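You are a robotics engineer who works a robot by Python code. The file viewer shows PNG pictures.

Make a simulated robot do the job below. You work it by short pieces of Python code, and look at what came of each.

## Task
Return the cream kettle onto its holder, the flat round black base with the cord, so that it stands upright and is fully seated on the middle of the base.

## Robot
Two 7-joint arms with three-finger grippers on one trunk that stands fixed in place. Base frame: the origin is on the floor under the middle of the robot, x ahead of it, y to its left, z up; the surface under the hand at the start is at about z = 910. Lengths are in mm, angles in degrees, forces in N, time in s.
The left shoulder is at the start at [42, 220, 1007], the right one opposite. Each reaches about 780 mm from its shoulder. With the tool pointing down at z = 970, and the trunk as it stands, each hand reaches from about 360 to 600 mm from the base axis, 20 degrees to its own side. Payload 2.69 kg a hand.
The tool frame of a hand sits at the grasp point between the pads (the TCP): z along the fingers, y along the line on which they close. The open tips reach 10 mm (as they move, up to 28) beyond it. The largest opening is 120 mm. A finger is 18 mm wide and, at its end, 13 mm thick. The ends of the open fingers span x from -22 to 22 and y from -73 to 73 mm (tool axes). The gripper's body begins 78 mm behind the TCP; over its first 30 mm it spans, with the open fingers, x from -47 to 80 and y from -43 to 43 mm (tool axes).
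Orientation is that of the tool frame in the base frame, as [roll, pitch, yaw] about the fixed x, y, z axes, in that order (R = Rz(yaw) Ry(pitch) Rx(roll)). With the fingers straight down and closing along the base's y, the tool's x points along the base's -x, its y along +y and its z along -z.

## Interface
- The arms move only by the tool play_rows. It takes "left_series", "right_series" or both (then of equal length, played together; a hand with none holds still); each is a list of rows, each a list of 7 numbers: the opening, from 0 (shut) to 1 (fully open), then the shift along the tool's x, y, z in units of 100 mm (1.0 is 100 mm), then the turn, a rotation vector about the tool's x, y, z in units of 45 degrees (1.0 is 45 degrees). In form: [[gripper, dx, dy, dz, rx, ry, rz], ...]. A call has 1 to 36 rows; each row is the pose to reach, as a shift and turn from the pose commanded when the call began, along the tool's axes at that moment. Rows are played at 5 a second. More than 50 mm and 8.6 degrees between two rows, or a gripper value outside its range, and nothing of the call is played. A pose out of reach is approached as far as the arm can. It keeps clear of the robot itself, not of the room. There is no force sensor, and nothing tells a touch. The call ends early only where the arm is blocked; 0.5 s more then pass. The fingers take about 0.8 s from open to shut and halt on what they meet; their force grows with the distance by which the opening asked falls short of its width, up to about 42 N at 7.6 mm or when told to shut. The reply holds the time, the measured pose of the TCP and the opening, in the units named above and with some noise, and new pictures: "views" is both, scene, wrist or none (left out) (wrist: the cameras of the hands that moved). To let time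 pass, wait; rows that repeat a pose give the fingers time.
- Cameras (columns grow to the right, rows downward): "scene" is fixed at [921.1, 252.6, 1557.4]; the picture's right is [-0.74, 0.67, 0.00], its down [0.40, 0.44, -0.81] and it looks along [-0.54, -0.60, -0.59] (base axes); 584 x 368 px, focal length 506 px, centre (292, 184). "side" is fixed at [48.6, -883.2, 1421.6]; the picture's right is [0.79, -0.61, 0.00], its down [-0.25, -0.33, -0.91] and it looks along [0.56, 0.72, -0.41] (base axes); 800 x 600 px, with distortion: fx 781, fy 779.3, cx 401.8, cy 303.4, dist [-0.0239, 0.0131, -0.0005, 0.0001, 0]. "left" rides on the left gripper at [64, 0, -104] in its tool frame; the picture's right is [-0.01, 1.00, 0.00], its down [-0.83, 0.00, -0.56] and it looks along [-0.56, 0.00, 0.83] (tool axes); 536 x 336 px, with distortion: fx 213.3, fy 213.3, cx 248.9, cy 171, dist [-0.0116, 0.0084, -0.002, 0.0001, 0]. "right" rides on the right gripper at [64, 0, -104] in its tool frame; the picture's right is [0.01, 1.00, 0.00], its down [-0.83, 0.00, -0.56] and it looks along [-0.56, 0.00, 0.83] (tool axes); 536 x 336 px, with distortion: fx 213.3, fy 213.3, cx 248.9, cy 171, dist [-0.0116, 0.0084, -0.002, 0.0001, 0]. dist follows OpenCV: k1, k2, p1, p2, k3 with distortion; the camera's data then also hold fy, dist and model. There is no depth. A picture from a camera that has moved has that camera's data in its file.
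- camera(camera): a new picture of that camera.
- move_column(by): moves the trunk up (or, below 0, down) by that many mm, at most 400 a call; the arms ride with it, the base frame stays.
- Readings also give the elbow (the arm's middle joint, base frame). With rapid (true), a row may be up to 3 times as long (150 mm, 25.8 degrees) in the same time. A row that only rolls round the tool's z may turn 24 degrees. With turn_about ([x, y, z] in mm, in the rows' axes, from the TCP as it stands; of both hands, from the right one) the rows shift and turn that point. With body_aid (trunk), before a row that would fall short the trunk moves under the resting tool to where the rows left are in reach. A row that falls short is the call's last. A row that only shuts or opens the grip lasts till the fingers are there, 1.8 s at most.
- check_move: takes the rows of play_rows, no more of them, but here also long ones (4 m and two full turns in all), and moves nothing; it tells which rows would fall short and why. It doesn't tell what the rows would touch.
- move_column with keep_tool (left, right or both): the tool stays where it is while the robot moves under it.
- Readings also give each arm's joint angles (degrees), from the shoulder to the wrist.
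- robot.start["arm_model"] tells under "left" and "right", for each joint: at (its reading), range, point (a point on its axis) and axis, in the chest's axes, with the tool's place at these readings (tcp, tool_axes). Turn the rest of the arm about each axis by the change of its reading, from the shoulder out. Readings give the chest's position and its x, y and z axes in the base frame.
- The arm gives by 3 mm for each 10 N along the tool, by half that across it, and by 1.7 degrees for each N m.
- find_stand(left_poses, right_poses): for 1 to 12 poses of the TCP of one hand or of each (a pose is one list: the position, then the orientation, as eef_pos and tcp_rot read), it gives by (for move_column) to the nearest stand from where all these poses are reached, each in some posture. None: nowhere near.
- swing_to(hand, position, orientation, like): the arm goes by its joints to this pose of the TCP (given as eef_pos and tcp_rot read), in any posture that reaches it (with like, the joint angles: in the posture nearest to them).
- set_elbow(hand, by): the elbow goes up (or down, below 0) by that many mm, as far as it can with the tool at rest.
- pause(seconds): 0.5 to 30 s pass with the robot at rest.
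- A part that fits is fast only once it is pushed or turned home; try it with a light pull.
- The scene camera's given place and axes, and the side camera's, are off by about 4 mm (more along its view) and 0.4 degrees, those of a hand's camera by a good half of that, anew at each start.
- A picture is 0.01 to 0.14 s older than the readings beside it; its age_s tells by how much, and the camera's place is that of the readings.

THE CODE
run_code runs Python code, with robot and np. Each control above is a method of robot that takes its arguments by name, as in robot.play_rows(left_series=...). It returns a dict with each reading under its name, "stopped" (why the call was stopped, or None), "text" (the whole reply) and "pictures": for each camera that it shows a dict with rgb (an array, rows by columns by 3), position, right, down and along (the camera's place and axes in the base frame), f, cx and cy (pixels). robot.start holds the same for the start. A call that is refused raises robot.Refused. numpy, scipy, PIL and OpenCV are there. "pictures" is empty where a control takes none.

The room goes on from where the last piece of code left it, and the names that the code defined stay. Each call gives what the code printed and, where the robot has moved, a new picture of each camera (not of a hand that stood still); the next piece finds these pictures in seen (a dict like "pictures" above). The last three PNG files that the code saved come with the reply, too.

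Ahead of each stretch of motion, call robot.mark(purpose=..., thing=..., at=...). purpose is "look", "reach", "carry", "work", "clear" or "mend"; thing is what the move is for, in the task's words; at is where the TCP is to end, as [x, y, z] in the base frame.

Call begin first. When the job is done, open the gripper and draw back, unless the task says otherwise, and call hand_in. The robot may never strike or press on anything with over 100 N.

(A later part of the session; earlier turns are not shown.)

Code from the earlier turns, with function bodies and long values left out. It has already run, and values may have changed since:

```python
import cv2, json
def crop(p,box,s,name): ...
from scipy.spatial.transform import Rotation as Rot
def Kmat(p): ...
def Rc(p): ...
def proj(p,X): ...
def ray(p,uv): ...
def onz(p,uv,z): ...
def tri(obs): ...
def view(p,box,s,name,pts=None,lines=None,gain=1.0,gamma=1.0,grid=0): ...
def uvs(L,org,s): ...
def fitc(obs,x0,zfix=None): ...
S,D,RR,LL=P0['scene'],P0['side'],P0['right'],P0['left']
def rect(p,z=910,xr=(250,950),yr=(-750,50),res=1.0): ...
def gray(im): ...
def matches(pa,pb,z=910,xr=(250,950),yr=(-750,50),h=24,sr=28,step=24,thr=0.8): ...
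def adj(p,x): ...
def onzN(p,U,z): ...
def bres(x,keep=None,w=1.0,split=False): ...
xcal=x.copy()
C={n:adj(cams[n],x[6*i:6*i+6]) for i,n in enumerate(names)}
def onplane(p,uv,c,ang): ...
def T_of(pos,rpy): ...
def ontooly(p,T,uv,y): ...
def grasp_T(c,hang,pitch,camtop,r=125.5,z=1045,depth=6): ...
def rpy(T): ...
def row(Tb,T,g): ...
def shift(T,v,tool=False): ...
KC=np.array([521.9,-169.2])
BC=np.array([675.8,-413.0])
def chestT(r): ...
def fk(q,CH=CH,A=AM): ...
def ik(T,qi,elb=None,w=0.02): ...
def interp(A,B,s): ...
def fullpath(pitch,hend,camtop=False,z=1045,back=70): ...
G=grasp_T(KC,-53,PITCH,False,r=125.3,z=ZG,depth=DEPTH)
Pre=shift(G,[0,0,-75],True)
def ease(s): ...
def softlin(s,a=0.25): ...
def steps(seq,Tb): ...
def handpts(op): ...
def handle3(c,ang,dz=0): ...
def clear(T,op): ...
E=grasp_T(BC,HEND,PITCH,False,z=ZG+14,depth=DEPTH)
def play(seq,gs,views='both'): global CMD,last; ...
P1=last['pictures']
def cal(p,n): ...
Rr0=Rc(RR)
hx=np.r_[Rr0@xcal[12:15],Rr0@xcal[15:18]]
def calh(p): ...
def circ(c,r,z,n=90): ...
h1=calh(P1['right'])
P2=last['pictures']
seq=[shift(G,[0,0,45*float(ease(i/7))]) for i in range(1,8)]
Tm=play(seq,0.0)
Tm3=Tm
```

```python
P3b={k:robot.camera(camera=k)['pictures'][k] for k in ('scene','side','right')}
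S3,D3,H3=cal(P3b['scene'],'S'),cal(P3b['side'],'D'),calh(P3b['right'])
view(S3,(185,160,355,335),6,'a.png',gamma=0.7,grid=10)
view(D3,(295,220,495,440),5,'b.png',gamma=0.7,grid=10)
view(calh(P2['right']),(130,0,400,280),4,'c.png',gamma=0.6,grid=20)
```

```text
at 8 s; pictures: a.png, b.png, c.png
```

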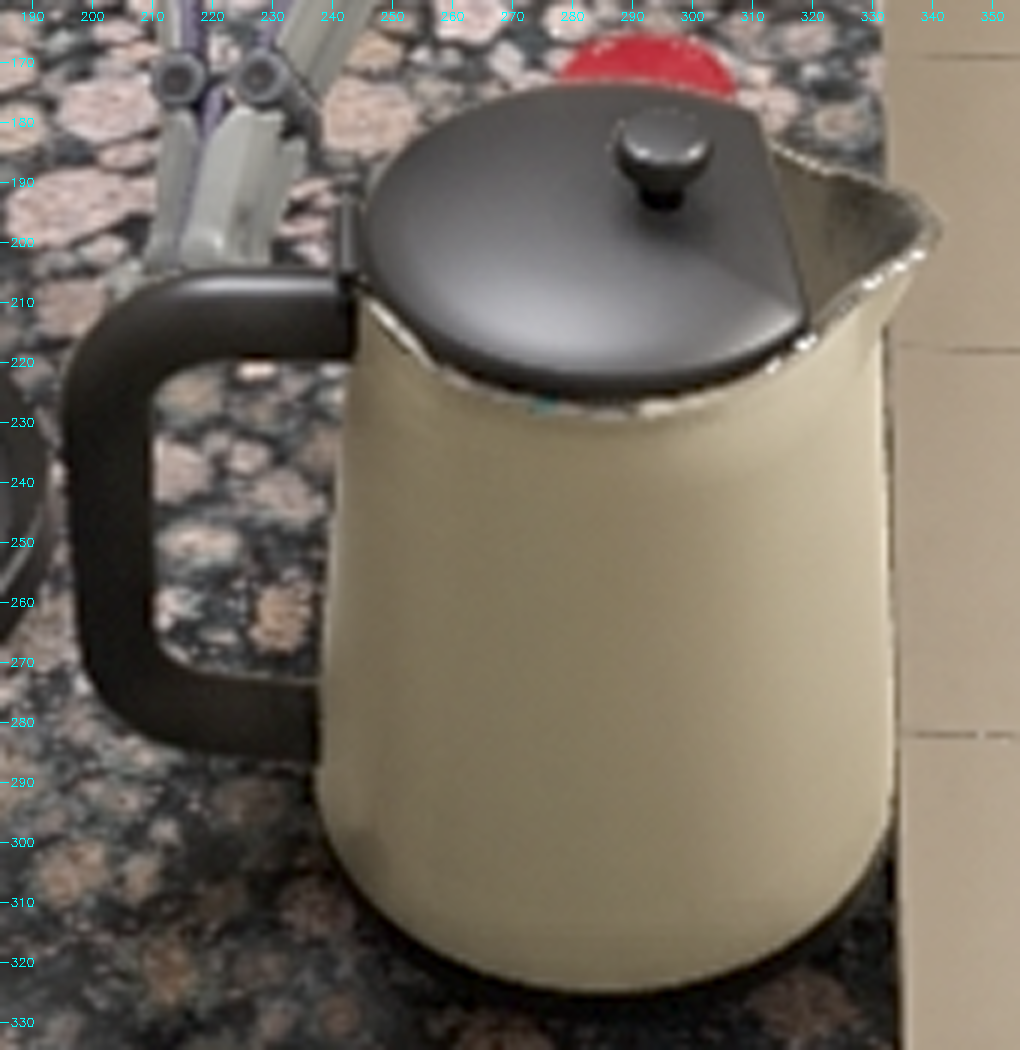

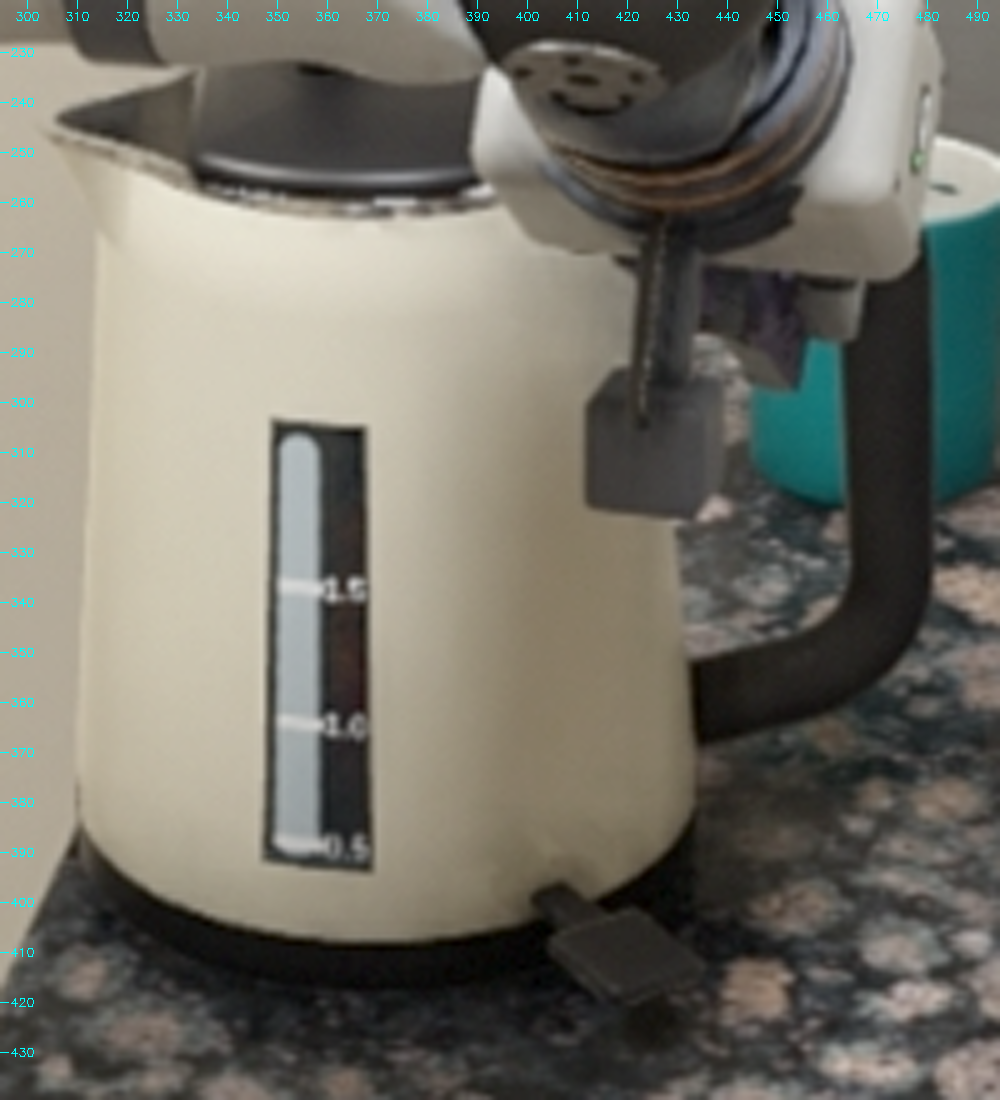

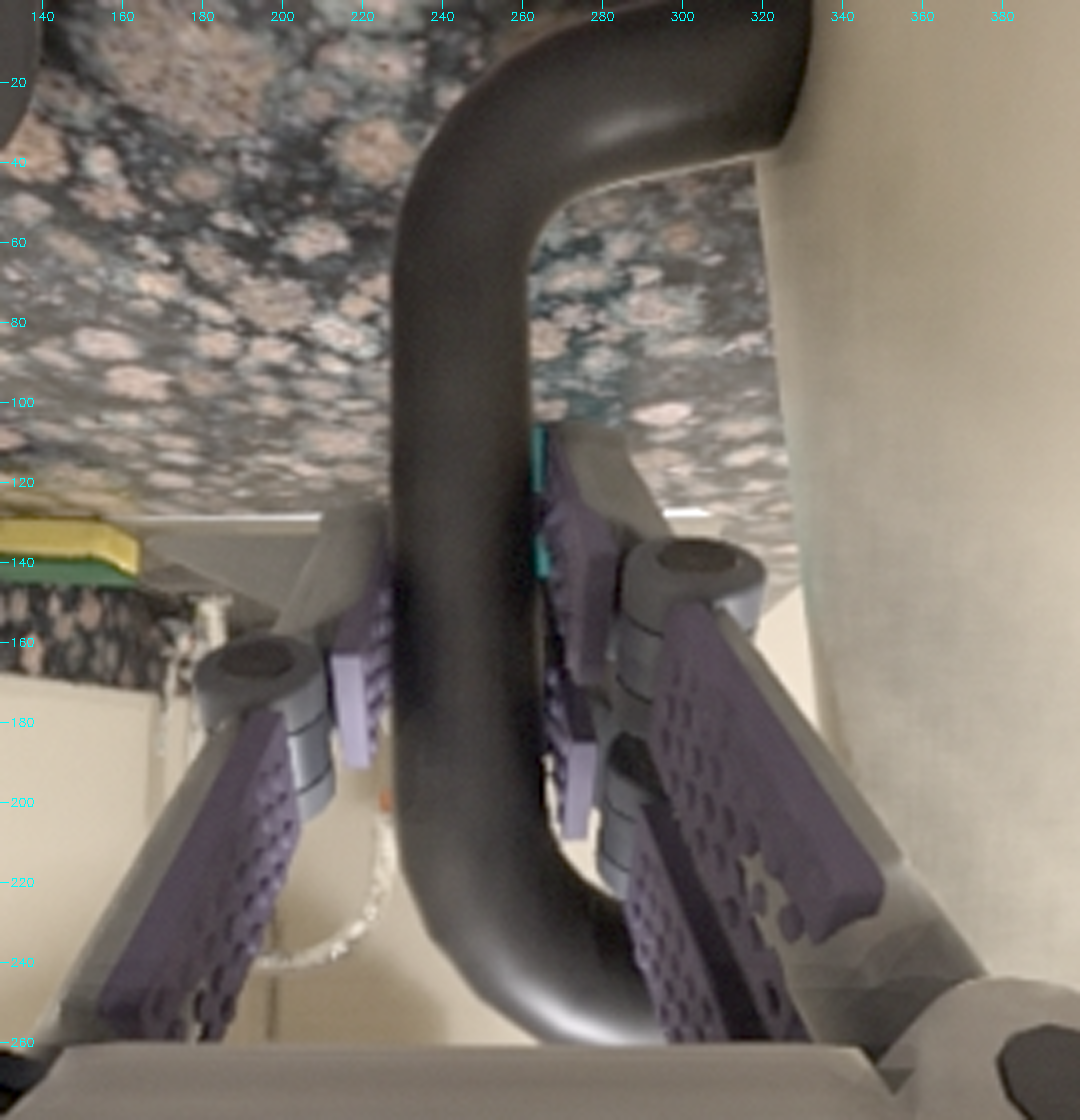

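```python
k_s3=uvs([(322,810),(355,885),(420,942),(510,980),(610,992),(720,977),(810,930),(875,855)],(185,160),6)
k_d3=uvs([(85,835),(130,885),(210,922),(300,940),(400,942),(500,928),(620,885),(685,825)],(295,220),5)
print('band',fitc([(S3,k_s3),(D3,k_d3)],[540,-170,925,80]))
print('spout',tri([(S3,uvs([(941,226)],(185,160),6)[0]),(D3,uvs([(48,122)],(295,220),5)[0])]))
print('knob',tri([(S3,uvs([(662,138)],(185,160),6)[0]),(H3,np.array([433,241.]))]))
print('switch',onz(D3,uvs([(628,950)],(295,220),5)[0],934.4))
kc3=fitc([(S3,k_s3),(D3,k_d3)],[540,-170,925,80])[0]
hs3=uvs([(106,450),(110,540),(114,620)],(185,160),6);hd3=uvs([(886,380),(890,480),(890,560)],(295,220),5)
for ang in (-38,-35,-32,-29):
    print(ang,[onplane(p,u,kc3,ang).round(1) for p,U in ((S3,hs3),(D3,hd3),(H3,[(233,60.),(234,110.)])) for u in U])
view(H3,(130,0,400,280),4,'c.png',gamma=0.6,grid=20)
view(cal(P2['scene'],'S'),(185,120,365,330),5,'a.png',gamma=0.6,grid=10,lines=[handle3(KC,-53),circ(KC,61,1102),circ(KC,80,925.3)])
view(cal(P2['side'],'D'),(280,225,480,445),5,'b.png',gamma=0.6,grid=10,lines=[handle3(KC,-53),circ(KC,61,1102),circ(KC,80,925.3)])
```

```text
band (array([ 546. , -172.3,  925.4,   79.3]), np.float64(0.46))
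spout (array([ 483.91828364, -124.72115713, 1104.1103683 ]), [array([-1. ,  0.3]), array([-1.2, -0.3])])
knob (array([ 535.06782886, -164.88032635, 1135.02595367]), [array([ 0.6, -0.8]), array([-2.2, -1.7])])
switch [ 534.6009514  -285.47942174  934.4       ]
-38 [array([ 124.5, 1044.4]), array([ 126.5, 1013.8]), array([128.2, 985.3]), array([ 123.9, 1037.1]), array([ 125.9, 1010.1]), array([126.7, 988.1]), array([124.2, 992. ]), array([ 122.7, 1036.6])]
-35 [array([ 123.6, 1050.3]), array([ 125.6, 1020.1]), array([127.3, 992. ]), array([ 124.7, 1034.2]), array([ 126.6, 1007. ]), array([127.5, 984.8]), array([126.8, 987.7]), array([ 125.2, 1034. ])]
-32 [array([ 123.1, 1056. ]), array([ 125. , 1026.3]), array([126.7, 998.7]), array([ 125.8, 1031.3]), array([ 127.8, 1003.8]), array([128.6, 981.4]), array([129.8, 983.1]), array([ 128.1, 1031.3])]
-29 [array([ 122.9, 1061.8]), array([ 124.8, 1032.5]), array([ 126.5, 1005.3]), array([ 127.3, 1028.3]), array([ 129.3, 1000.6]), array([130.2, 978. ]), array([133.3, 978.3]), array([ 131.6, 1028.5])]
Traceback (most recent call last):
  File "code19", line 14, in <module>
    view(cal(P2['side'],'D'),(280,225,480,445),5,'b.png',gamma=0.6,grid=10,lines=[handle3(KC,-53),circ(KC,61,1102),circ(KC,80,925.3)])
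             ~~^^^^^^^^
KeyError: 'side'
at 8 s; pictures: c.png, a.png
```

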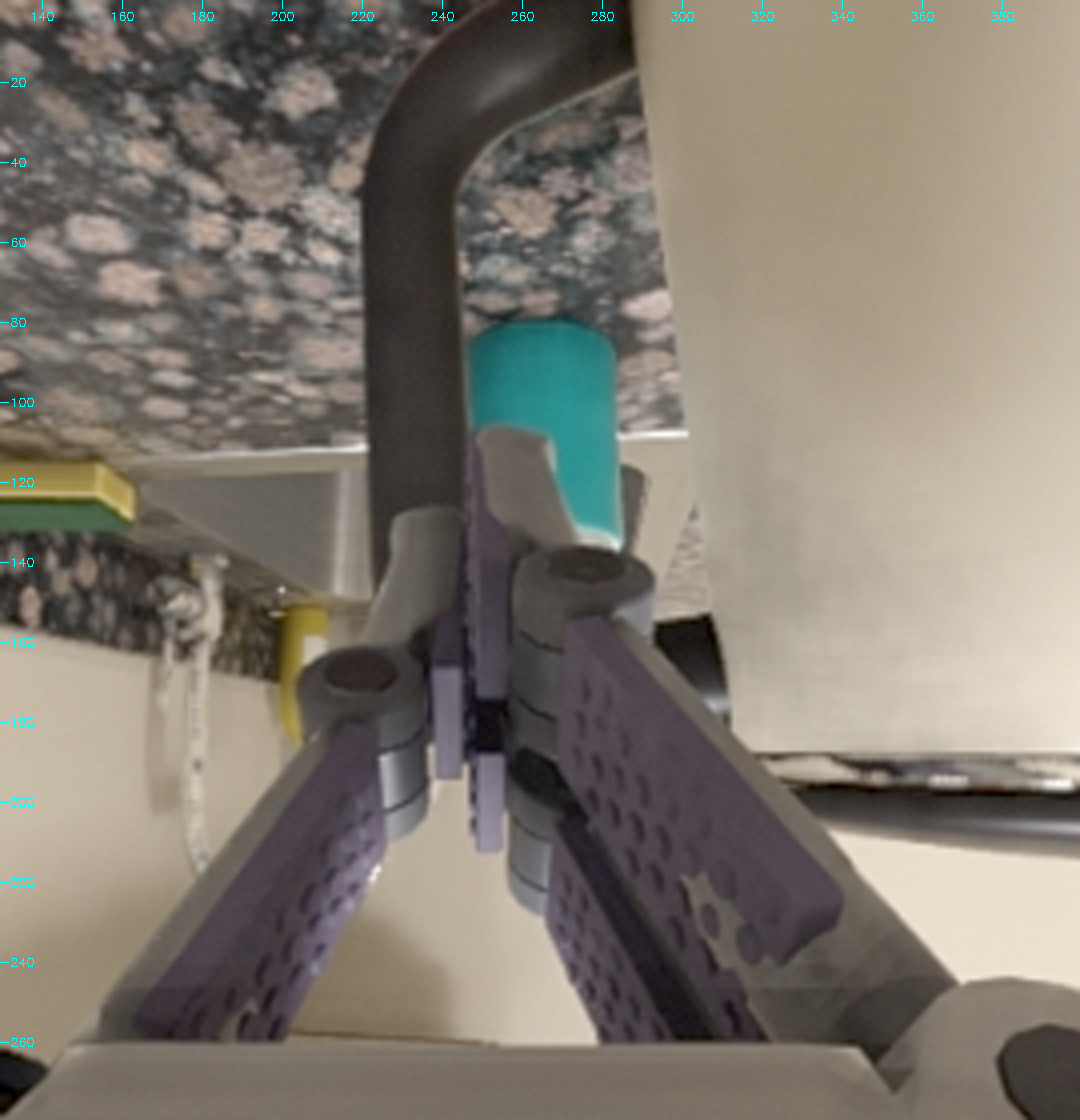

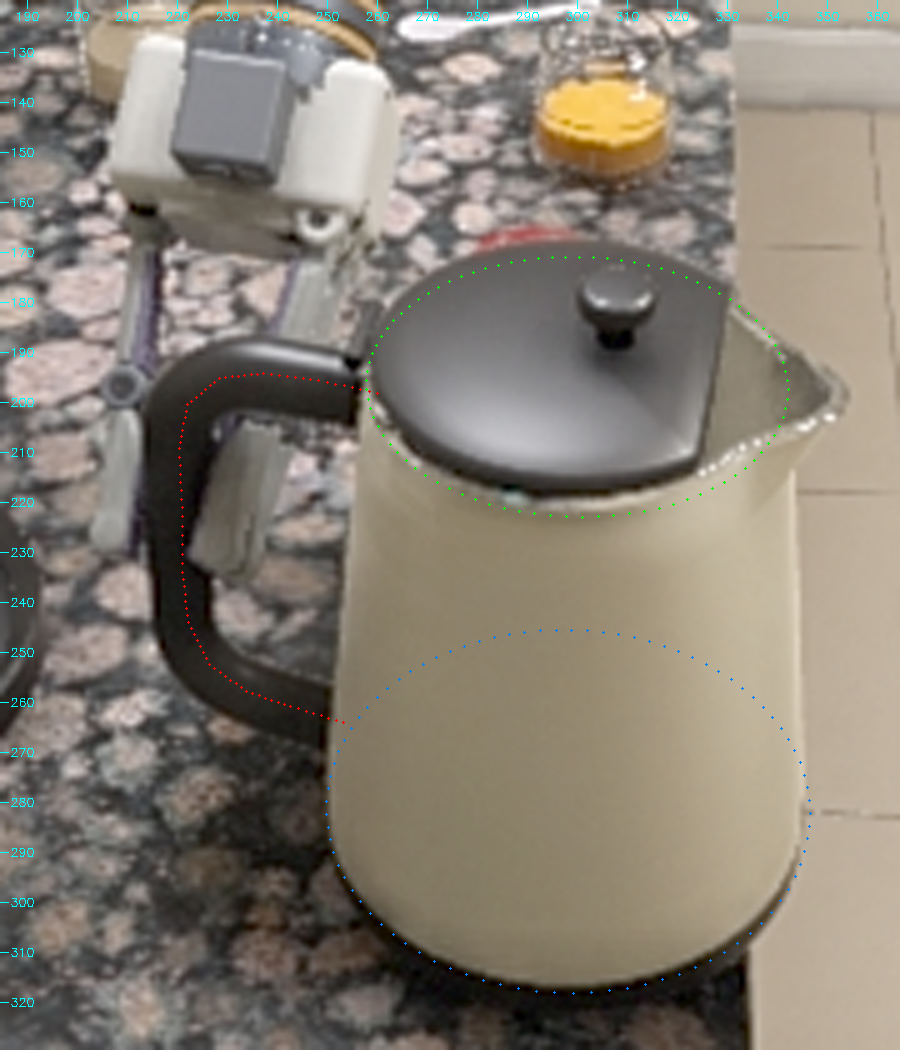

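```python
import time,os
print(os.cpu_count())
KC2=np.array([546.0,-172.3]);HA2=-36.3
view(h1,(220,0,340,200),6,'a.png',gamma=0.6,grid=10)
view(S3,(190,195,260,295),10,'b.png',gamma=0.5,grid=10)
view(D3,(20,80,160,220),7,'c.png',gamma=0.8,grid=10)
```

```text
2
at 8 s; pictures: a.png, b.png, c.png
```

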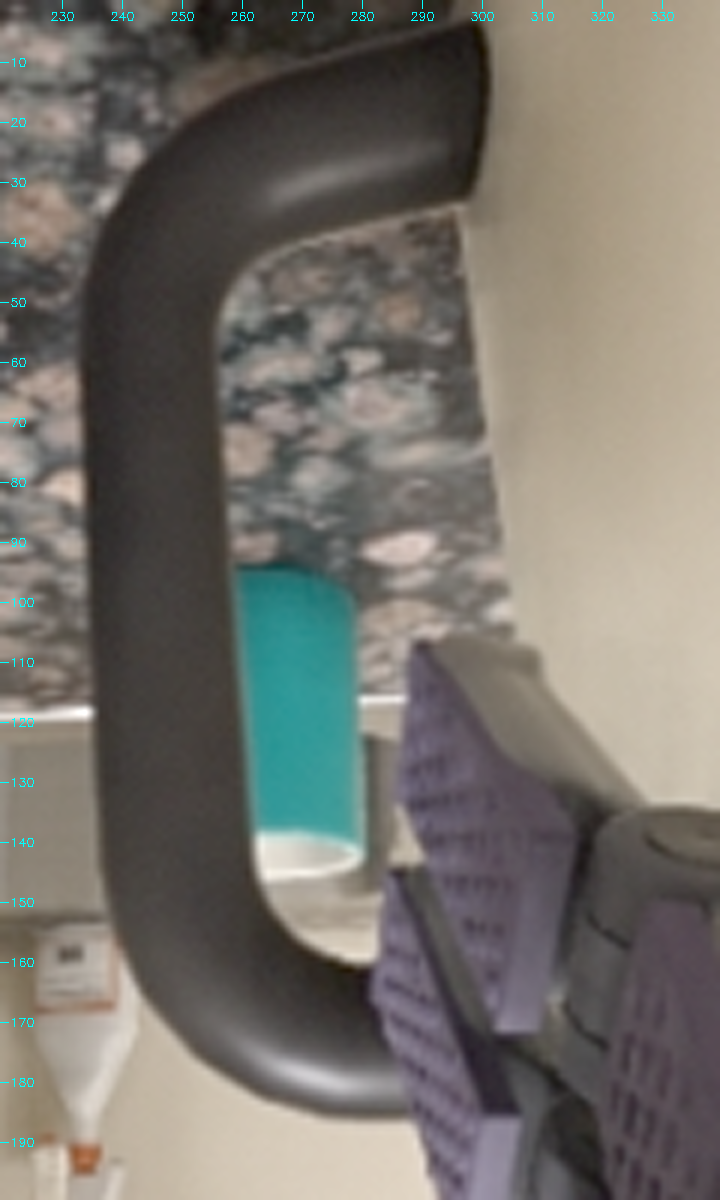

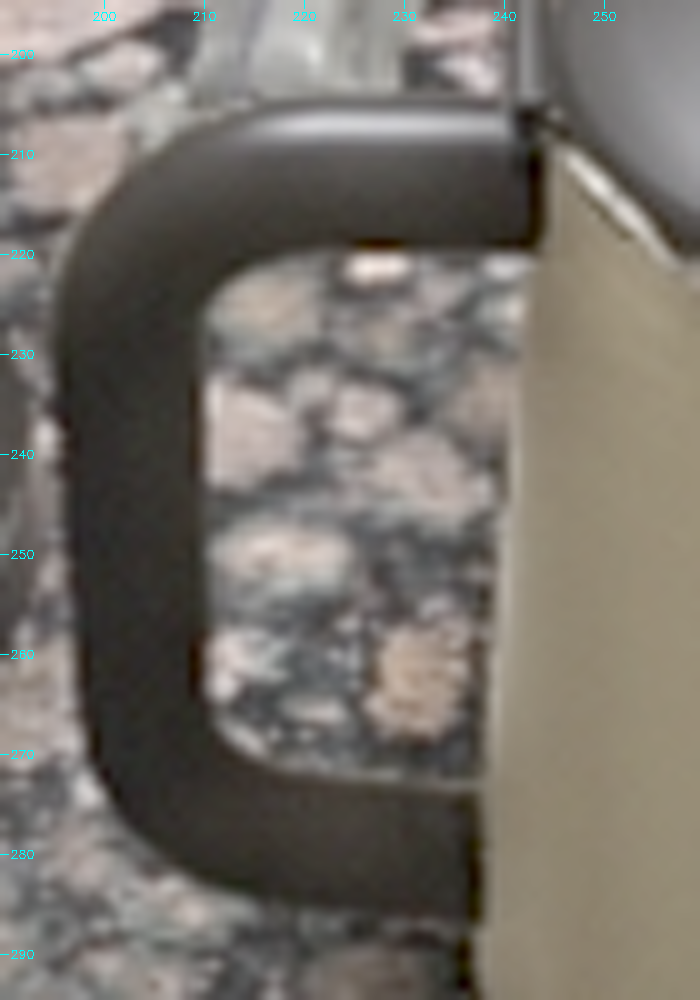

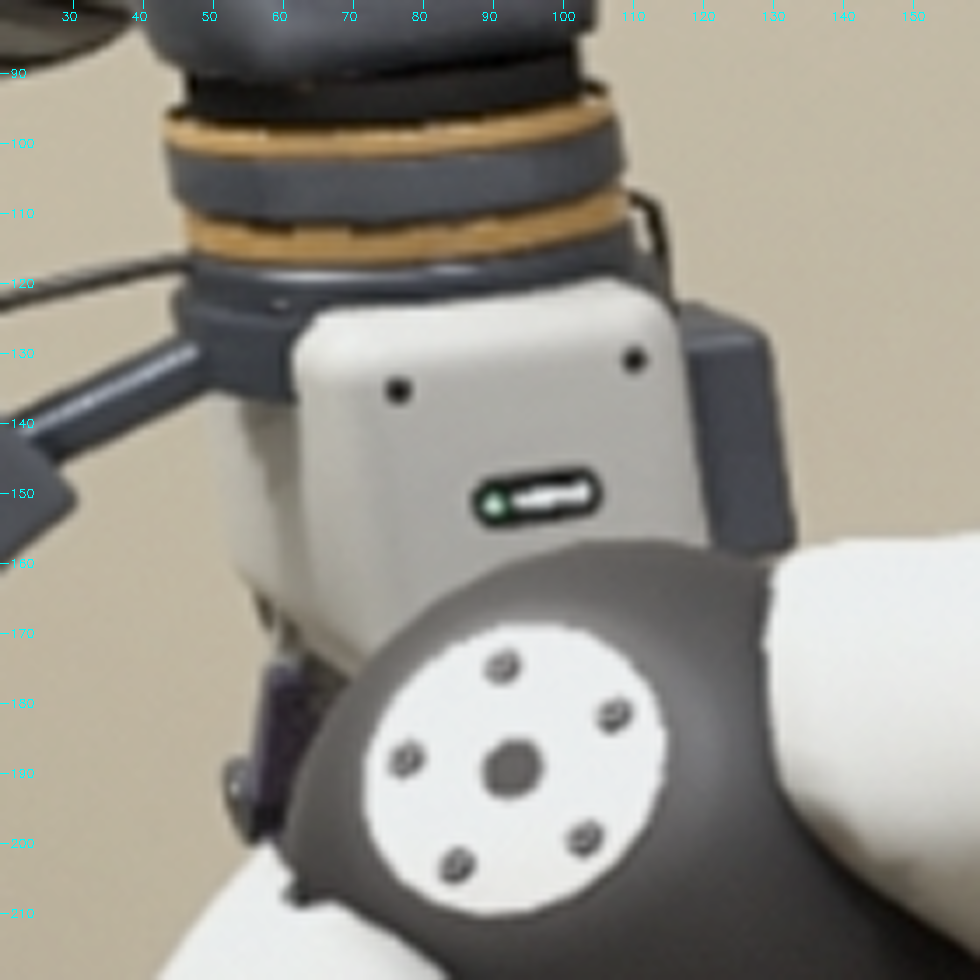

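```python
inner=uvs([(460,205),(380,220),(300,240),(245,265),(220,310),(216,400),(228,550),(242,700),(253,850),(260,900),(280,935),(320,960),(365,968)],(220,0),6)
outer=uvs([(470,22),(380,42),(280,72),(200,120),(130,185),(90,260),(80,350),(86,550),(94,700),(100,860),(115,950),(150,1015),(210,1075),(280,1105),(350,1118),(405,1118)],(220,0),6)
body=uvs([(462,215),(478,350),(495,480),(512,620)],(220,0),6)
for nm,U in (('in',inner),('out',outer),('body',body)):
    print(nm,[tuple(float(v) for v in onplane(h1,u,KC,-53).round(1)) for u in U])
b3=uvs([(543,240),(520,400),(497,600),(483,790)],(190,195),10)
print([tuple(float(v) for v in onplane(S3,u,KC2,HA2).round(1)) for u in b3])
i3=uvs([(535,248),(400,245),(300,247),(240,268),(208,310),(203,450),(203,690),(225,745),(280,772),(470,790)],(190,195),10)
print([tuple(float(v) for v in onplane(S3,u,KC2,HA2).round(1)) for u in i3])
# finger geometry from the closed-hand picture: lower face of the pair finger (x=+22) and of the single finger (x=+9)
def ontoolx(p,T,uv,x):
    o=(np.linalg.inv(T)@np.r_[p['position'],1])[:3]; d=T[:3,:3].T@ray(p,uv); return (o+d*(x-o[0])/d[0]).round(1)
for nm,u,x in [('tip pad',(474,430),21),('tip back',(548,432),21),('neck back',(552,465),21),('back near knuckle',(580,535),21),('pad base',(475,572),21),('knuckle c',(585,566),24),('knuckle out',(652,572),24),('prox pad start',(567,622),21),('prox pad end',(825,925),21),('prox back',(950,975),21),
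   ('s tip pad',(468,510),8),('s tip back',(393,515),8),('s back near kn',(360,645),8),('s pad base',(462,665),8),('s knuckle c',(360,672),11),('s knuckle out',(297,680),11),('s prox pad start',(378,728),8),('s prox pad',(165,1025),8)]:
    print(nm,ontoolx(H3,Tm3,uvs([u],(130,0),4)[0],x))
```

```text
in [(80.0, 961.2), (92.4, 963.7), (104.8, 967.0), (113.3, 971.0), (117.1, 978.3), (117.7, 992.6), (115.9, 1016.2), (113.8, 1039.4), (112.1, 1062.1), (111.1, 1069.6), (108.2, 1074.8), (102.3, 1078.5), (95.7, 1079.7)]
out [(78.1, 931.2), (92.2, 934.6), (107.8, 939.5), (120.2, 947.4), (131.0, 958.1), (137.1, 970.3), (138.5, 984.7), (137.3, 1016.3), (135.9, 1039.4), (134.9, 1063.7), (132.5, 1077.1), (127.3, 1086.8), (118.5, 1095.6), (108.2, 1099.9), (98.0, 1101.8), (90.0, 1101.8)]
body [(79.7, 962.9), (77.6, 984.6), (75.3, 1005.2), (73.1, 1027.0)]
[(61.6, 1073.9), (66.5, 1043.0), (72.2, 1002.0), (76.6, 960.5)]
[(62.8, 1072.5), (82.2, 1074.6), (96.5, 1075.3), (105.4, 1072.0), (110.6, 1064.4), (113.8, 1036.9), (118.3, 986.8), (116.0, 974.5), (108.0, 967.7), (78.7, 960.7)]
tip pad [21.   1.4 31.6]
tip back [21.  13.5 30.7]
neck back [21. 13. 15.]
back near knuckle [ 21.   14.5 -10. ]
pad base [ 21.    1.7 -20.3]
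knuckle c [ 24.   13.4 -24.8]
knuckle out [ 24.   20.3 -26.2]
prox pad start [ 21.   11.1 -31.6]
prox pad end [ 21.   24.1 -70.6]
prox back [ 21.   30.4 -74.5]
s tip pad [ 8.   0.5 29.6]
s tip back [  8.  -12.1  27.3]
s back near kn [  8.  -12.8 -14.7]
s pad base [  8.    0.1 -19.3]
s knuckle c [ 11.  -11.4 -25.6]
s knuckle out [ 11.  -18.3 -27.3]
s prox pad start [  8.   -8.9 -32.2]
s prox pad [  8.  -21.1 -69.1]
at 8 s; pictures: none, as the robot has not moved
```

```python
def arc(c,r,a0,a1,n): a=np.radians(np.linspace(a0,a1,n));return np.c_[c[0]+r*np.cos(a),c[1]+r*np.sin(a)]
cl=np.vstack([np.linspace((62,1090),(96.4,1090.7),18)[:-1],arc((96.4,1063.7),27,90,3,30)[:-1],np.linspace((123.4,1065),(128,982),56)])
CL=np.c_[cl[:,0],np.zeros(len(cl)),cl[:,1]-910]/1000
def expm(w):
    t=np.linalg.norm(w,axis=-1)[...,None,None]+1e-12;K=np.zeros(w.shape[:-1]+(3,3))
    K[...,0,1]=-w[...,2];K[...,0,2]=w[...,1];K[...,1,2]=-w[...,0];K=K-np.swapaxes(K,-1,-2)
    return np.eye(3)+np.sin(t)/t*K+(1-np.cos(t))/t**2*(K@K)
def cr(a,b): return np.stack([a[...,1]*b[...,2]-a[...,2]*b[...,1],a[...,2]*b[...,0]-a[...,0]*b[...,2],a[...,0]*b[...,1]-a[...,1]*b[...,0]],-1)
def sim(ms,mus,cmd,Tend,d0,dt=4e-4,FM=42.,log=0.2,mut=0.5,com=(0.004,0,0.085),floor=True):
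    B=len(ms);ms=np.array(ms,float);mus=np.array(mus,float);com=np.array(com)
    I=ms[:,None]*np.array([.0048,.0055,.0038]);x=np.tile(com,(B,1));R=np.tile(np.eye(3),(B,1,1));v=np.zeros((B,3));w=np.zeros((B,3))
    a=np.linspace(0,2*np.pi,12,endpoint=False);GP=np.c_[.077*np.cos(a),.077*np.sin(a),0*a]-com;gsb=np.zeros((B,12,3))
    HP=CL-com;e=np.zeros((B,3));ev=np.zeros((B,3));th=np.zeros((B,3));thv=np.zeros((B,3));h=np.full(B,d0/2e3);hv=np.zeros(B)
    fx=np.array([0,.013,-.013]);fs=np.array([-1.,1,1]);hs_=np.array([.0085,.00625,.029]);sb=np.zeros((B,6,3));out=[];Tp=cmd(0)[0];bi=np.arange(B)[:,None]
    Kt=np.array([6700,6700,3300.]);hcm=d0/2e3
    for n in range(int(Tend/dt)):
        t=n*dt;Tc,dc=cmd(t);vc=(Tc[:3,3]-Tp[:3,3])/1e3/dt;dR=Tc[:3,:3]@Tp[:3,:3].T;wc=np.array([dR[2,1],dR[0,2],dR[1,0]])/dt;Tp=Tc
        hcm+=np.clip(dc/2e3-hcm,-.075*dt,.075*dt)
        Rh=expm(th)@Tc[:3,:3];ph=Tc[:3,3]/1e3+e
        Rrel=np.swapaxes(Rh,1,2)@R;xo=np.einsum('bji,bj->bi',Rh,x-ph);P=HP@np.swapaxes(Rrel,1,2)+xo[:,None]
        zk=-.083+np.sqrt(.058**2-(h-.016)**2)
        cen=np.stack([np.tile(fx,(B,1)),fs*(h[:,None]+.00625),np.tile((zk+.024)[:,None],(1,3))],-1)
        L=P[:,None]-cen[:,:,None];Q=np.clip(L,-hs_,hs_);Dv=L-Q;ds=np.sqrt((Dv**2).sum(-1))+1e-9
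        up=L[...,0]>0;d2=np.concatenate([np.where(up,ds,1),np.where(up,1,ds)],1);j=d2.argmin(-1);k6=np.arange(6)[None];k3=k6%3
        dist=d2[bi,k6,j];nrm=Dv[bi,k3,j]/ds[bi,k3,j][...,None];cp=Q[bi,k3,j]+cen[bi,k3];pen=.011-dist
        vk=np.einsum('bji,bj->bi',Rh,v-vc-ev);wk=np.einsum('bji,bj->bi',Rh,w);wh=np.einsum('bji,bj->bi',Rh,wc+thv)
        vr=vk[:,None]+cr(wk[:,None],cp-xo[:,None])-cr(wh[:,None],cp);vr[...,1]-=np.tile(fs,2)*hv[:,None]
        vn=(vr*nrm).sum(-1);Nn=np.where(pen>0,np.maximum(3e4*pen-25*vn,0),0);vt=vr-vn[...,None]*nrm
        sb+=vt*dt;sb-=(sb*nrm).sum(-1)[...,None]*nrm;ft=-2e4*sb-15*vt;lim=mus[:,None]*Nn
        ft*=np.minimum(1,lim/(np.linalg.norm(ft,axis=-1)+1e-9))[...,None];sb*=np.minimum(1,lim/(2e4*np.linalg.norm(sb,axis=-1)+1e-9))[...,None]
        F=Nn[...,None]*nrm+ft;Fw=np.einsum('bij,bj->bi',Rh,F.sum(1));Mk=np.einsum('bij,bj->bi',Rh,cr(cp-xo[:,None],F).sum(1));Mh=-np.einsum('bij,bj->bi',Rh,cr(cp,F).sum(1))
        Fg=-(F[...,1]*np.tile(fs,2)).sum(1)
        g=GP@np.swapaxes(R,1,2);gv=v[:,None]+cr(w[:,None],g);gp=-(x[:,None,2]+g[...,2]);Ng=np.where(gp>0,np.maximum(1.5e4*gp-15*gv[...,2],0),0)
        gv[...,2]=0;gsb+=gv*dt;fg=-1e4*gsb-8*gv;lim=mut*Ng;fg*=np.minimum(1,lim/(np.linalg.norm(fg,axis=-1)+1e-9))[...,None];gsb*=np.minimum(1,lim/(1e4*np.linalg.norm(gsb,axis=-1)+1e-9))[...,None];fg[...,2]=Ng
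        v+=dt*((Fw+fg.sum(1))/ms[:,None]+[0,0,-9.81]);Mb=np.einsum('bji,bj->bi',R,Mk+cr(g,fg).sum(1));w+=dt*np.einsum('bij,bj->bi',R,Mb/I)
        x+=v*dt;R=expm(w*dt)@R
        ev+=dt*(-Fw-(e@Tc[:3,:3]*Kt)@Tc[:3,:3].T-220*ev)/3;e+=ev*dt;thv+=dt*(Mh-33.7*th-1.5*thv)/.02;th+=thv*dt
        hv+=dt*(Fg-2*np.clip(5500*2*(h-hcm)+(FM if dc<=0 and hcm<1e-3 else 0),-FM,FM)-200*hv)/1.0;h=np.maximum(h+hv*dt,0);hv=np.where(h<=0,np.maximum(hv,0),hv)
        if (n+1)%int(round(log/dt))==0:
            out.append(np.c_[(x-R@com)*1e3,np.degrees(Rot.from_matrix(R).as_rotvec()),h*2e3,np.degrees(th),e*1e3,Ng.sum(1)])
    return np.array(out)
G1=grasp_T(np.zeros(2),0,38,False,r=124.8,z=1036-910-1.5,depth=7)
def cmd1(t): return shift(G1,[0,0,45*ease(np.clip((t-0.6)/1.4,0,1))]),0
MS=[m for m in(.8,1.2,1.6,2.2) for mu in(.25,.4,.6,1.)];MU=[mu for m in(.8,1.2,1.6,2.2) for mu in(.25,.4,.6,1.)]
t_=time.time();o=sim(MS,MU,cmd1,2.6,28);print(time.time()-t_)
np.set_printoptions(suppress=True,linewidth=200)
for i in range(len(MS)): print(MS[i],MU[i],'closed',o[2,i,[4,6,8]].round(1),'end',o[-1,i,:7].round(1))
```

```text
4.343171834945679
0.8 0.25 closed [ 0.6 21.2 -1.5] end [-0.8  0.3 43.9 -0.   0.4  0.1 21.2]
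0.8 0.4 closed [ 0.4 21.2 -1.4] end [-0.2  0.6 43.4  0.   0.1 -0.  21.3]
0.8 0.6 closed [ 0.4 21.2 -1.4] end [-0.2  0.6 43.4 -0.   0.1 -0.  21.3]
0.8 1.0 closed [ 0.4 21.2 -1.4] end [-0.2  0.6 43.4  0.   0.1 -0.  21.3]
1.2 0.25 closed [ 0.2 21.2 -1.6] end [ 4.6 -1.8 37.9 -0.6 -1.9  0.6 21.9]
1.2 0.4 closed [ 0.1 21.3 -1.6] end [ 5.2 -3.  37.6 -0.8 -2.2  0.8 21.9]
1.2 0.6 closed [ 0.1 21.3 -1.6] end [ 5.1 -1.7 37.7 -0.6 -2.2  0.5 21.9]
1.2 1.0 closed [ 0.1 21.3 -1.6] end [ 5.1 -1.7 37.7 -0.6 -2.2  0.5 21.9]
1.6 0.25 closed [ 0.1 21.3 -1.7] end [18.7 -8.5 25.  -2.2 -7.5  2.2 24.4]
1.6 0.4 closed [ 0.1 21.3 -1.6] end [14.4 -3.1 28.8 -0.9 -5.9  1.  23.4]
1.6 0.6 closed [ 0.1 21.3 -1.6] end [13.2 -1.5 30.  -0.6 -5.4  0.6 23.2]
1.6 1.0 closed [ 0.1 21.3 -1.6] end [12.7 -1.3 30.4 -0.6 -5.2  0.5 23.1]
2.2 0.25 closed [ 0.1 21.3 -1.7] end [ 29.7  -3.4  15.6  -3.4 -11.7  -1.5  27.2]
2.2 0.4 closed [ 0.1 21.3 -1.6] end [ 30.6  -5.4  15.9  -2.2 -12.    1.   27.1]
2.2 0.6 closed [ 0.1 21.3 -1.6] end [ 27.1  -3.9  18.6  -1.  -10.8   1.5  26.1]
2.2 1.0 closed [ 0.1 21.3 -1.6] end [ 25.7  -4.3  19.9  -1.1 -10.3   1.8  25.6]
at 8 s; pictures: none, as the robot has not moved
```

```python
def shiftpatch(A,B,box):
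    a=cv2.cvtColor(A,cv2.COLOR_RGB2GRAY).astype(np.float32)[box[1]:box[3],box[0]:box[2]];b=cv2.cvtColor(B,cv2.COLOR_RGB2GRAY).astype(np.float32)
    W=np.array([[1,0,box[0]],[0,1,box[1]]],np.float32)
    try: c,W=cv2.findTransformECC(a,b,W,cv2.MOTION_TRANSLATION,(3,100,1e-5),None,1)
    except Exception as e: return None
    return (W[:,2]-box[:2]).round(2),round(c,3)
for nm,box in dict(knob=(298,172,322,194),spoutrim=(318,190,345,216),lidfront=(275,205,315,224),botfront=(275,305,320,319),botleft=(251,285,275,312),botright=(318,292,338,313),lowarm=(226,250,250,268),ref=(100,300,200,350)).items():
    print(nm,shiftpatch(P1['scene']['rgb'],P2['scene']['rgb'],box))
print(o[2,0].round(2),o[2,2].round(2))
view(calh(P2['right']),(190,95,310,235),8,'a.png',gamma=0.5,grid=10)
view(cal(P2['scene'],'S'),(195,150,265,250),10,'b.png',gamma=0.6,grid=10)
```

```text
knob (array([-1.28, -0.58]), 0.947)
spoutrim (array([-0.87, -0.47]), 0.934)
lidfront (array([-0.89, -0.36]), 0.976)
botfront (array([-0.05, -0.37]), 0.993)
botleft (array([-0.32,  0.05]), 0.95)
botright (array([ 0.03, -0.49]), 0.995)
lowarm (array([-0.33,  0.06]), 0.891)
ref (array([ 0.01, -0.01]), 0.999)
[-0.89 -0.12  0.56 -0.01  0.57  0.1  21.16 -0.02 -1.52 -0.01  0.3   0.13 -0.41  5.84] [-0.65 -0.13  0.4  -0.01  0.43  0.1  21.22 -0.03 -1.45 -0.01  0.25  0.13 -0.43  5.75]
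at 8 s; pictures: a.png, b.png
```

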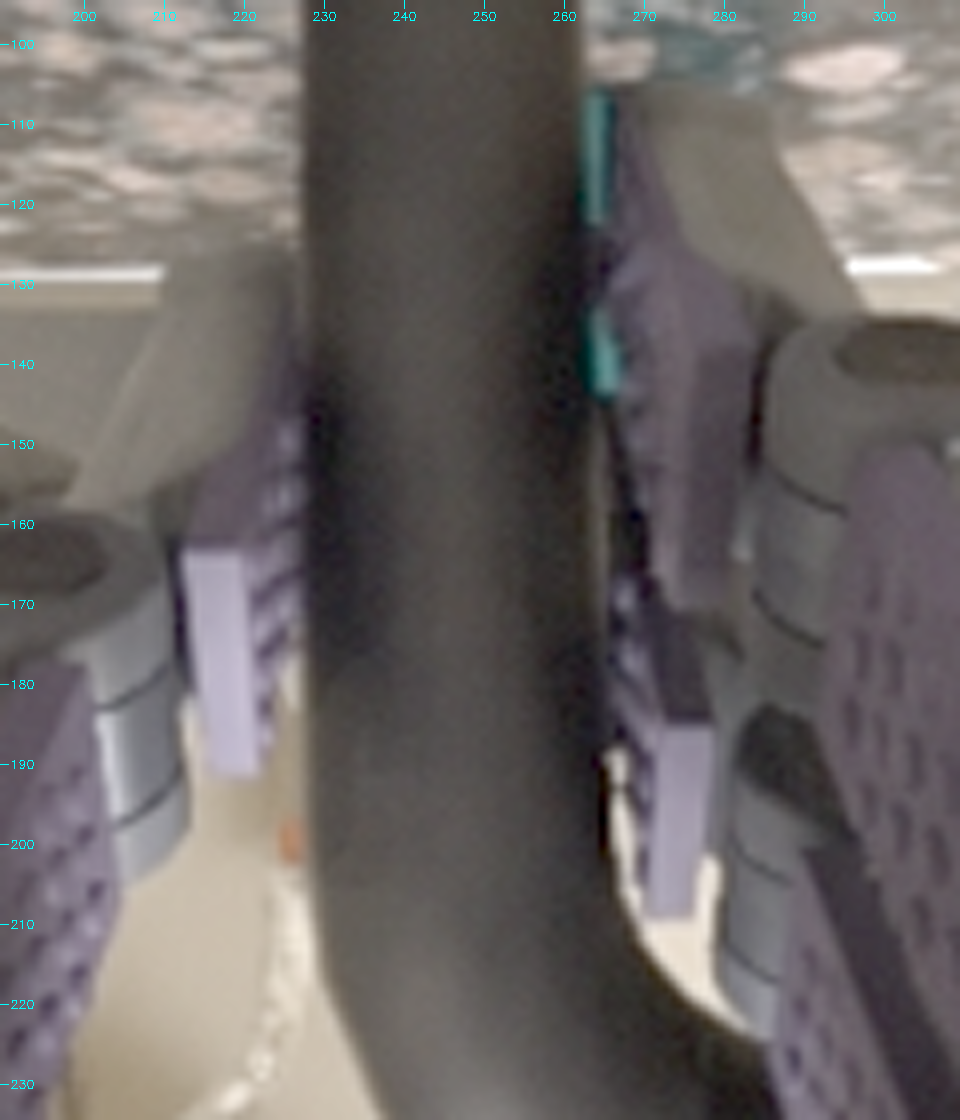

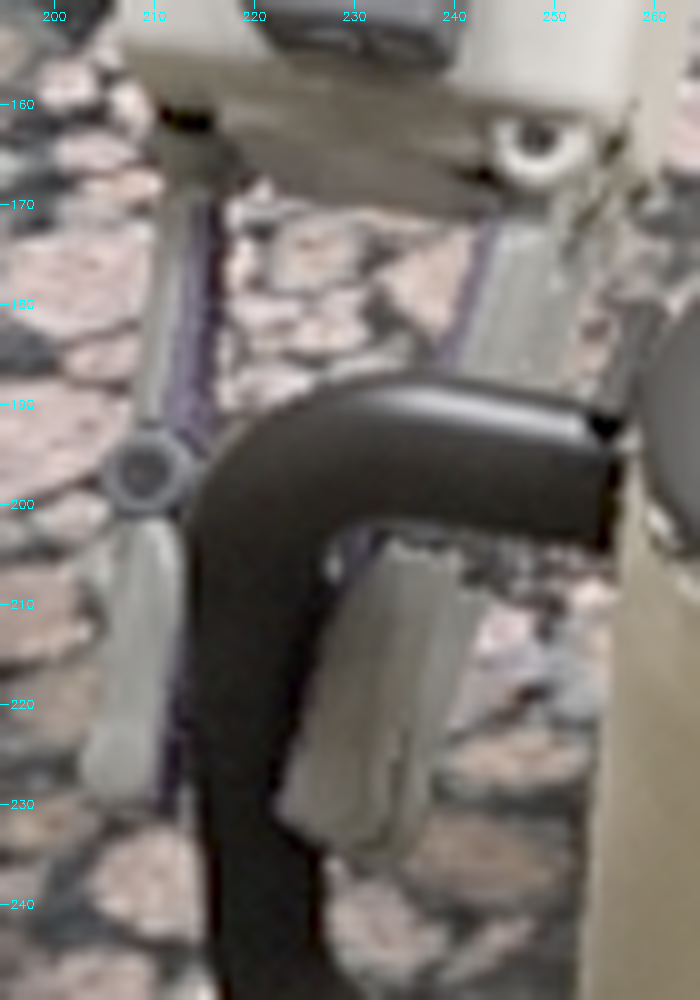

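```python
# does any plausible weight/force/friction reproduce the slip?
for FM in (21.,42.):
    MS=[m for m in(1.0,1.6,2.6) for mu in(.05,.12,.2,.35,.7)];MU=[mu for m in(1.0,1.6,2.6) for mu in(.05,.12,.2,.35,.7)]
    o=sim(MS,MU,cmd1,2.6,28,FM=FM)
    for i in range(len(MS)): print(FM,MS[i],MU[i],'closed',o[2,i,[4,6,8]].round(1),'end',o[-1,i,:7].round(1))
```

```text
21.0 1.0 0.05 closed [ 0.1 22.2 -1.1] end [12.8  8.8 -0.  -0.  -0.  16.   0. ]
21.0 1.0 0.12 closed [ 0.1 22.2 -1.1] end [12.1  8.8 -0.  -0.  -0.  15.9  0. ]
21.0 1.0 0.2 closed [ 0.1 22.2 -1.1] end [  4.2  -9.3  31.  -24.8  -2.4 -22.9  21.5]
21.0 1.0 0.35 closed [ 0.1 22.3 -1. ] end [ 26.5 -10.4  21.   -3.2 -10.3   1.9  28.8]
21.0 1.0 0.7 closed [ 0.1 22.3 -1. ] end [ 15.2 -11.4  30.1  -1.9  -6.1   3.6  25.6]
21.0 1.6 0.05 closed [ 0.1 22.2 -1.1] end [12.2  8.6 -0.1 -0.1 -0.  15.9  0. ]
21.0 1.6 0.12 closed [ 0.1 22.2 -1.1] end [12.5 10.2 -0.1 -0.1 -0.  15.   0. ]
21.0 1.6 0.2 closed [ 0.1 22.2 -1.1] end [ 20.5  -6.4  16.5 -10.   -8.1  -6.7  26.6]
21.0 1.6 0.35 closed [ 0.1 22.3 -1. ] end [ 31.3  -4.   16.2  -3.3 -12.2  -1.1  30.3]
21.0 1.6 0.7 closed [ 0.1 22.3 -1. ] end [ 32.   -6.   16.5  -2.  -12.5   1.2  29.8]
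21.0 2.6 0.05 closed [ 0.1 22.2 -1.1] end [11.8  8.9 -0.1 -0.1 -0.  15.3  0. ]
21.0 2.6 0.12 closed [ 0.1 22.2 -1.1] end [12.2  9.4 -0.1 -0.1 -0.  15.   0. ]
21.0 2.6 0.2 closed [ 0.1 22.2 -1.1] end [13.5 11.8 -0.1 -0.1 -0.  13.8  0. ]
21.0 2.6 0.35 closed [ 0.1 22.3 -1. ] end [ 28.   -2.8  14.4  -3.2 -10.8  -1.3  29.5]
21.0 2.6 0.7 closed [ 0.1 22.3 -1. ] end [ 30.4  -1.8  15.7  -1.6 -12.   -0.2  29.7]
42.0 1.0 0.05 closed [ 0.3 21.1 -1.8] end [27.5 -3.7 -0.  -0.  -0.  26.   0. ]
42.0 1.0 0.12 closed [ 0.3 21.2 -1.7] end [ 0.4 -0.4 41.9 -0.2 -0.2  0.3 21.2]
42.0 1.0 0.2 closed [ 0.2 21.2 -1.7] end [ 1.1  0.4 41.5 -0.1 -0.4  0.1 21.3]
42.0 1.0 0.35 closed [ 0.2 21.3 -1.6] end [ 2.3  0.6 40.6 -0.1 -1.  -0.1 21.6]
42.0 1.0 0.7 closed [ 0.2 21.3 -1.6] end [ 2.5  0.2 40.4 -0.3 -1.  -0.1 21.6]
42.0 1.6 0.05 closed [ 0.2 21.2 -1.8] end [15.   9.5 -0.1 -0.1 -0.  15.6  0. ]
42.0 1.6 0.12 closed [ 0.1 21.2 -1.7] end [  4.7   4.1  23.7 -18.7  -2.  -20.1  21.1]
42.0 1.6 0.2 closed [ 0.1 21.2 -1.7] end [20.7 -6.1 23.3 -2.6 -8.3  0.7 24.9]
42.0 1.6 0.35 closed [ 0.1 21.3 -1.6] end [14.8 -4.5 28.3 -1.1 -6.   1.4 23.5]
42.0 1.6 0.7 closed [ 0.1 21.3 -1.6] end [13.  -1.4 30.2 -0.6 -5.4  0.5 23.2]
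42.0 2.6 0.05 closed [ 0.1 21.2 -1.8] end [13.2  8.3 -0.1 -0.1 -0.  15.8  0. ]
42.0 2.6 0.12 closed [ 0.1 21.2 -1.8] end [13.3  9.8 -0.1 -0.1 -0.  14.9  0. ]
42.0 2.6 0.2 closed [ 0.1 21.2 -1.7] end [ 26.4  -3.4  14.7  -4.7 -10.3  -2.7  26.3]
42.0 2.6 0.35 closed [ 0.1 21.3 -1.6] end [ 29.5  -3.1  15.3  -2.9 -11.6  -1.   27. ]
42.0 2.6 0.7 closed [ 0.1 21.3 -1.6] end [ 30.6  -7.2  16.   -1.8 -12.1   2.4  26.3]
at 8 s; pictures: none, as the robot has not moved
```

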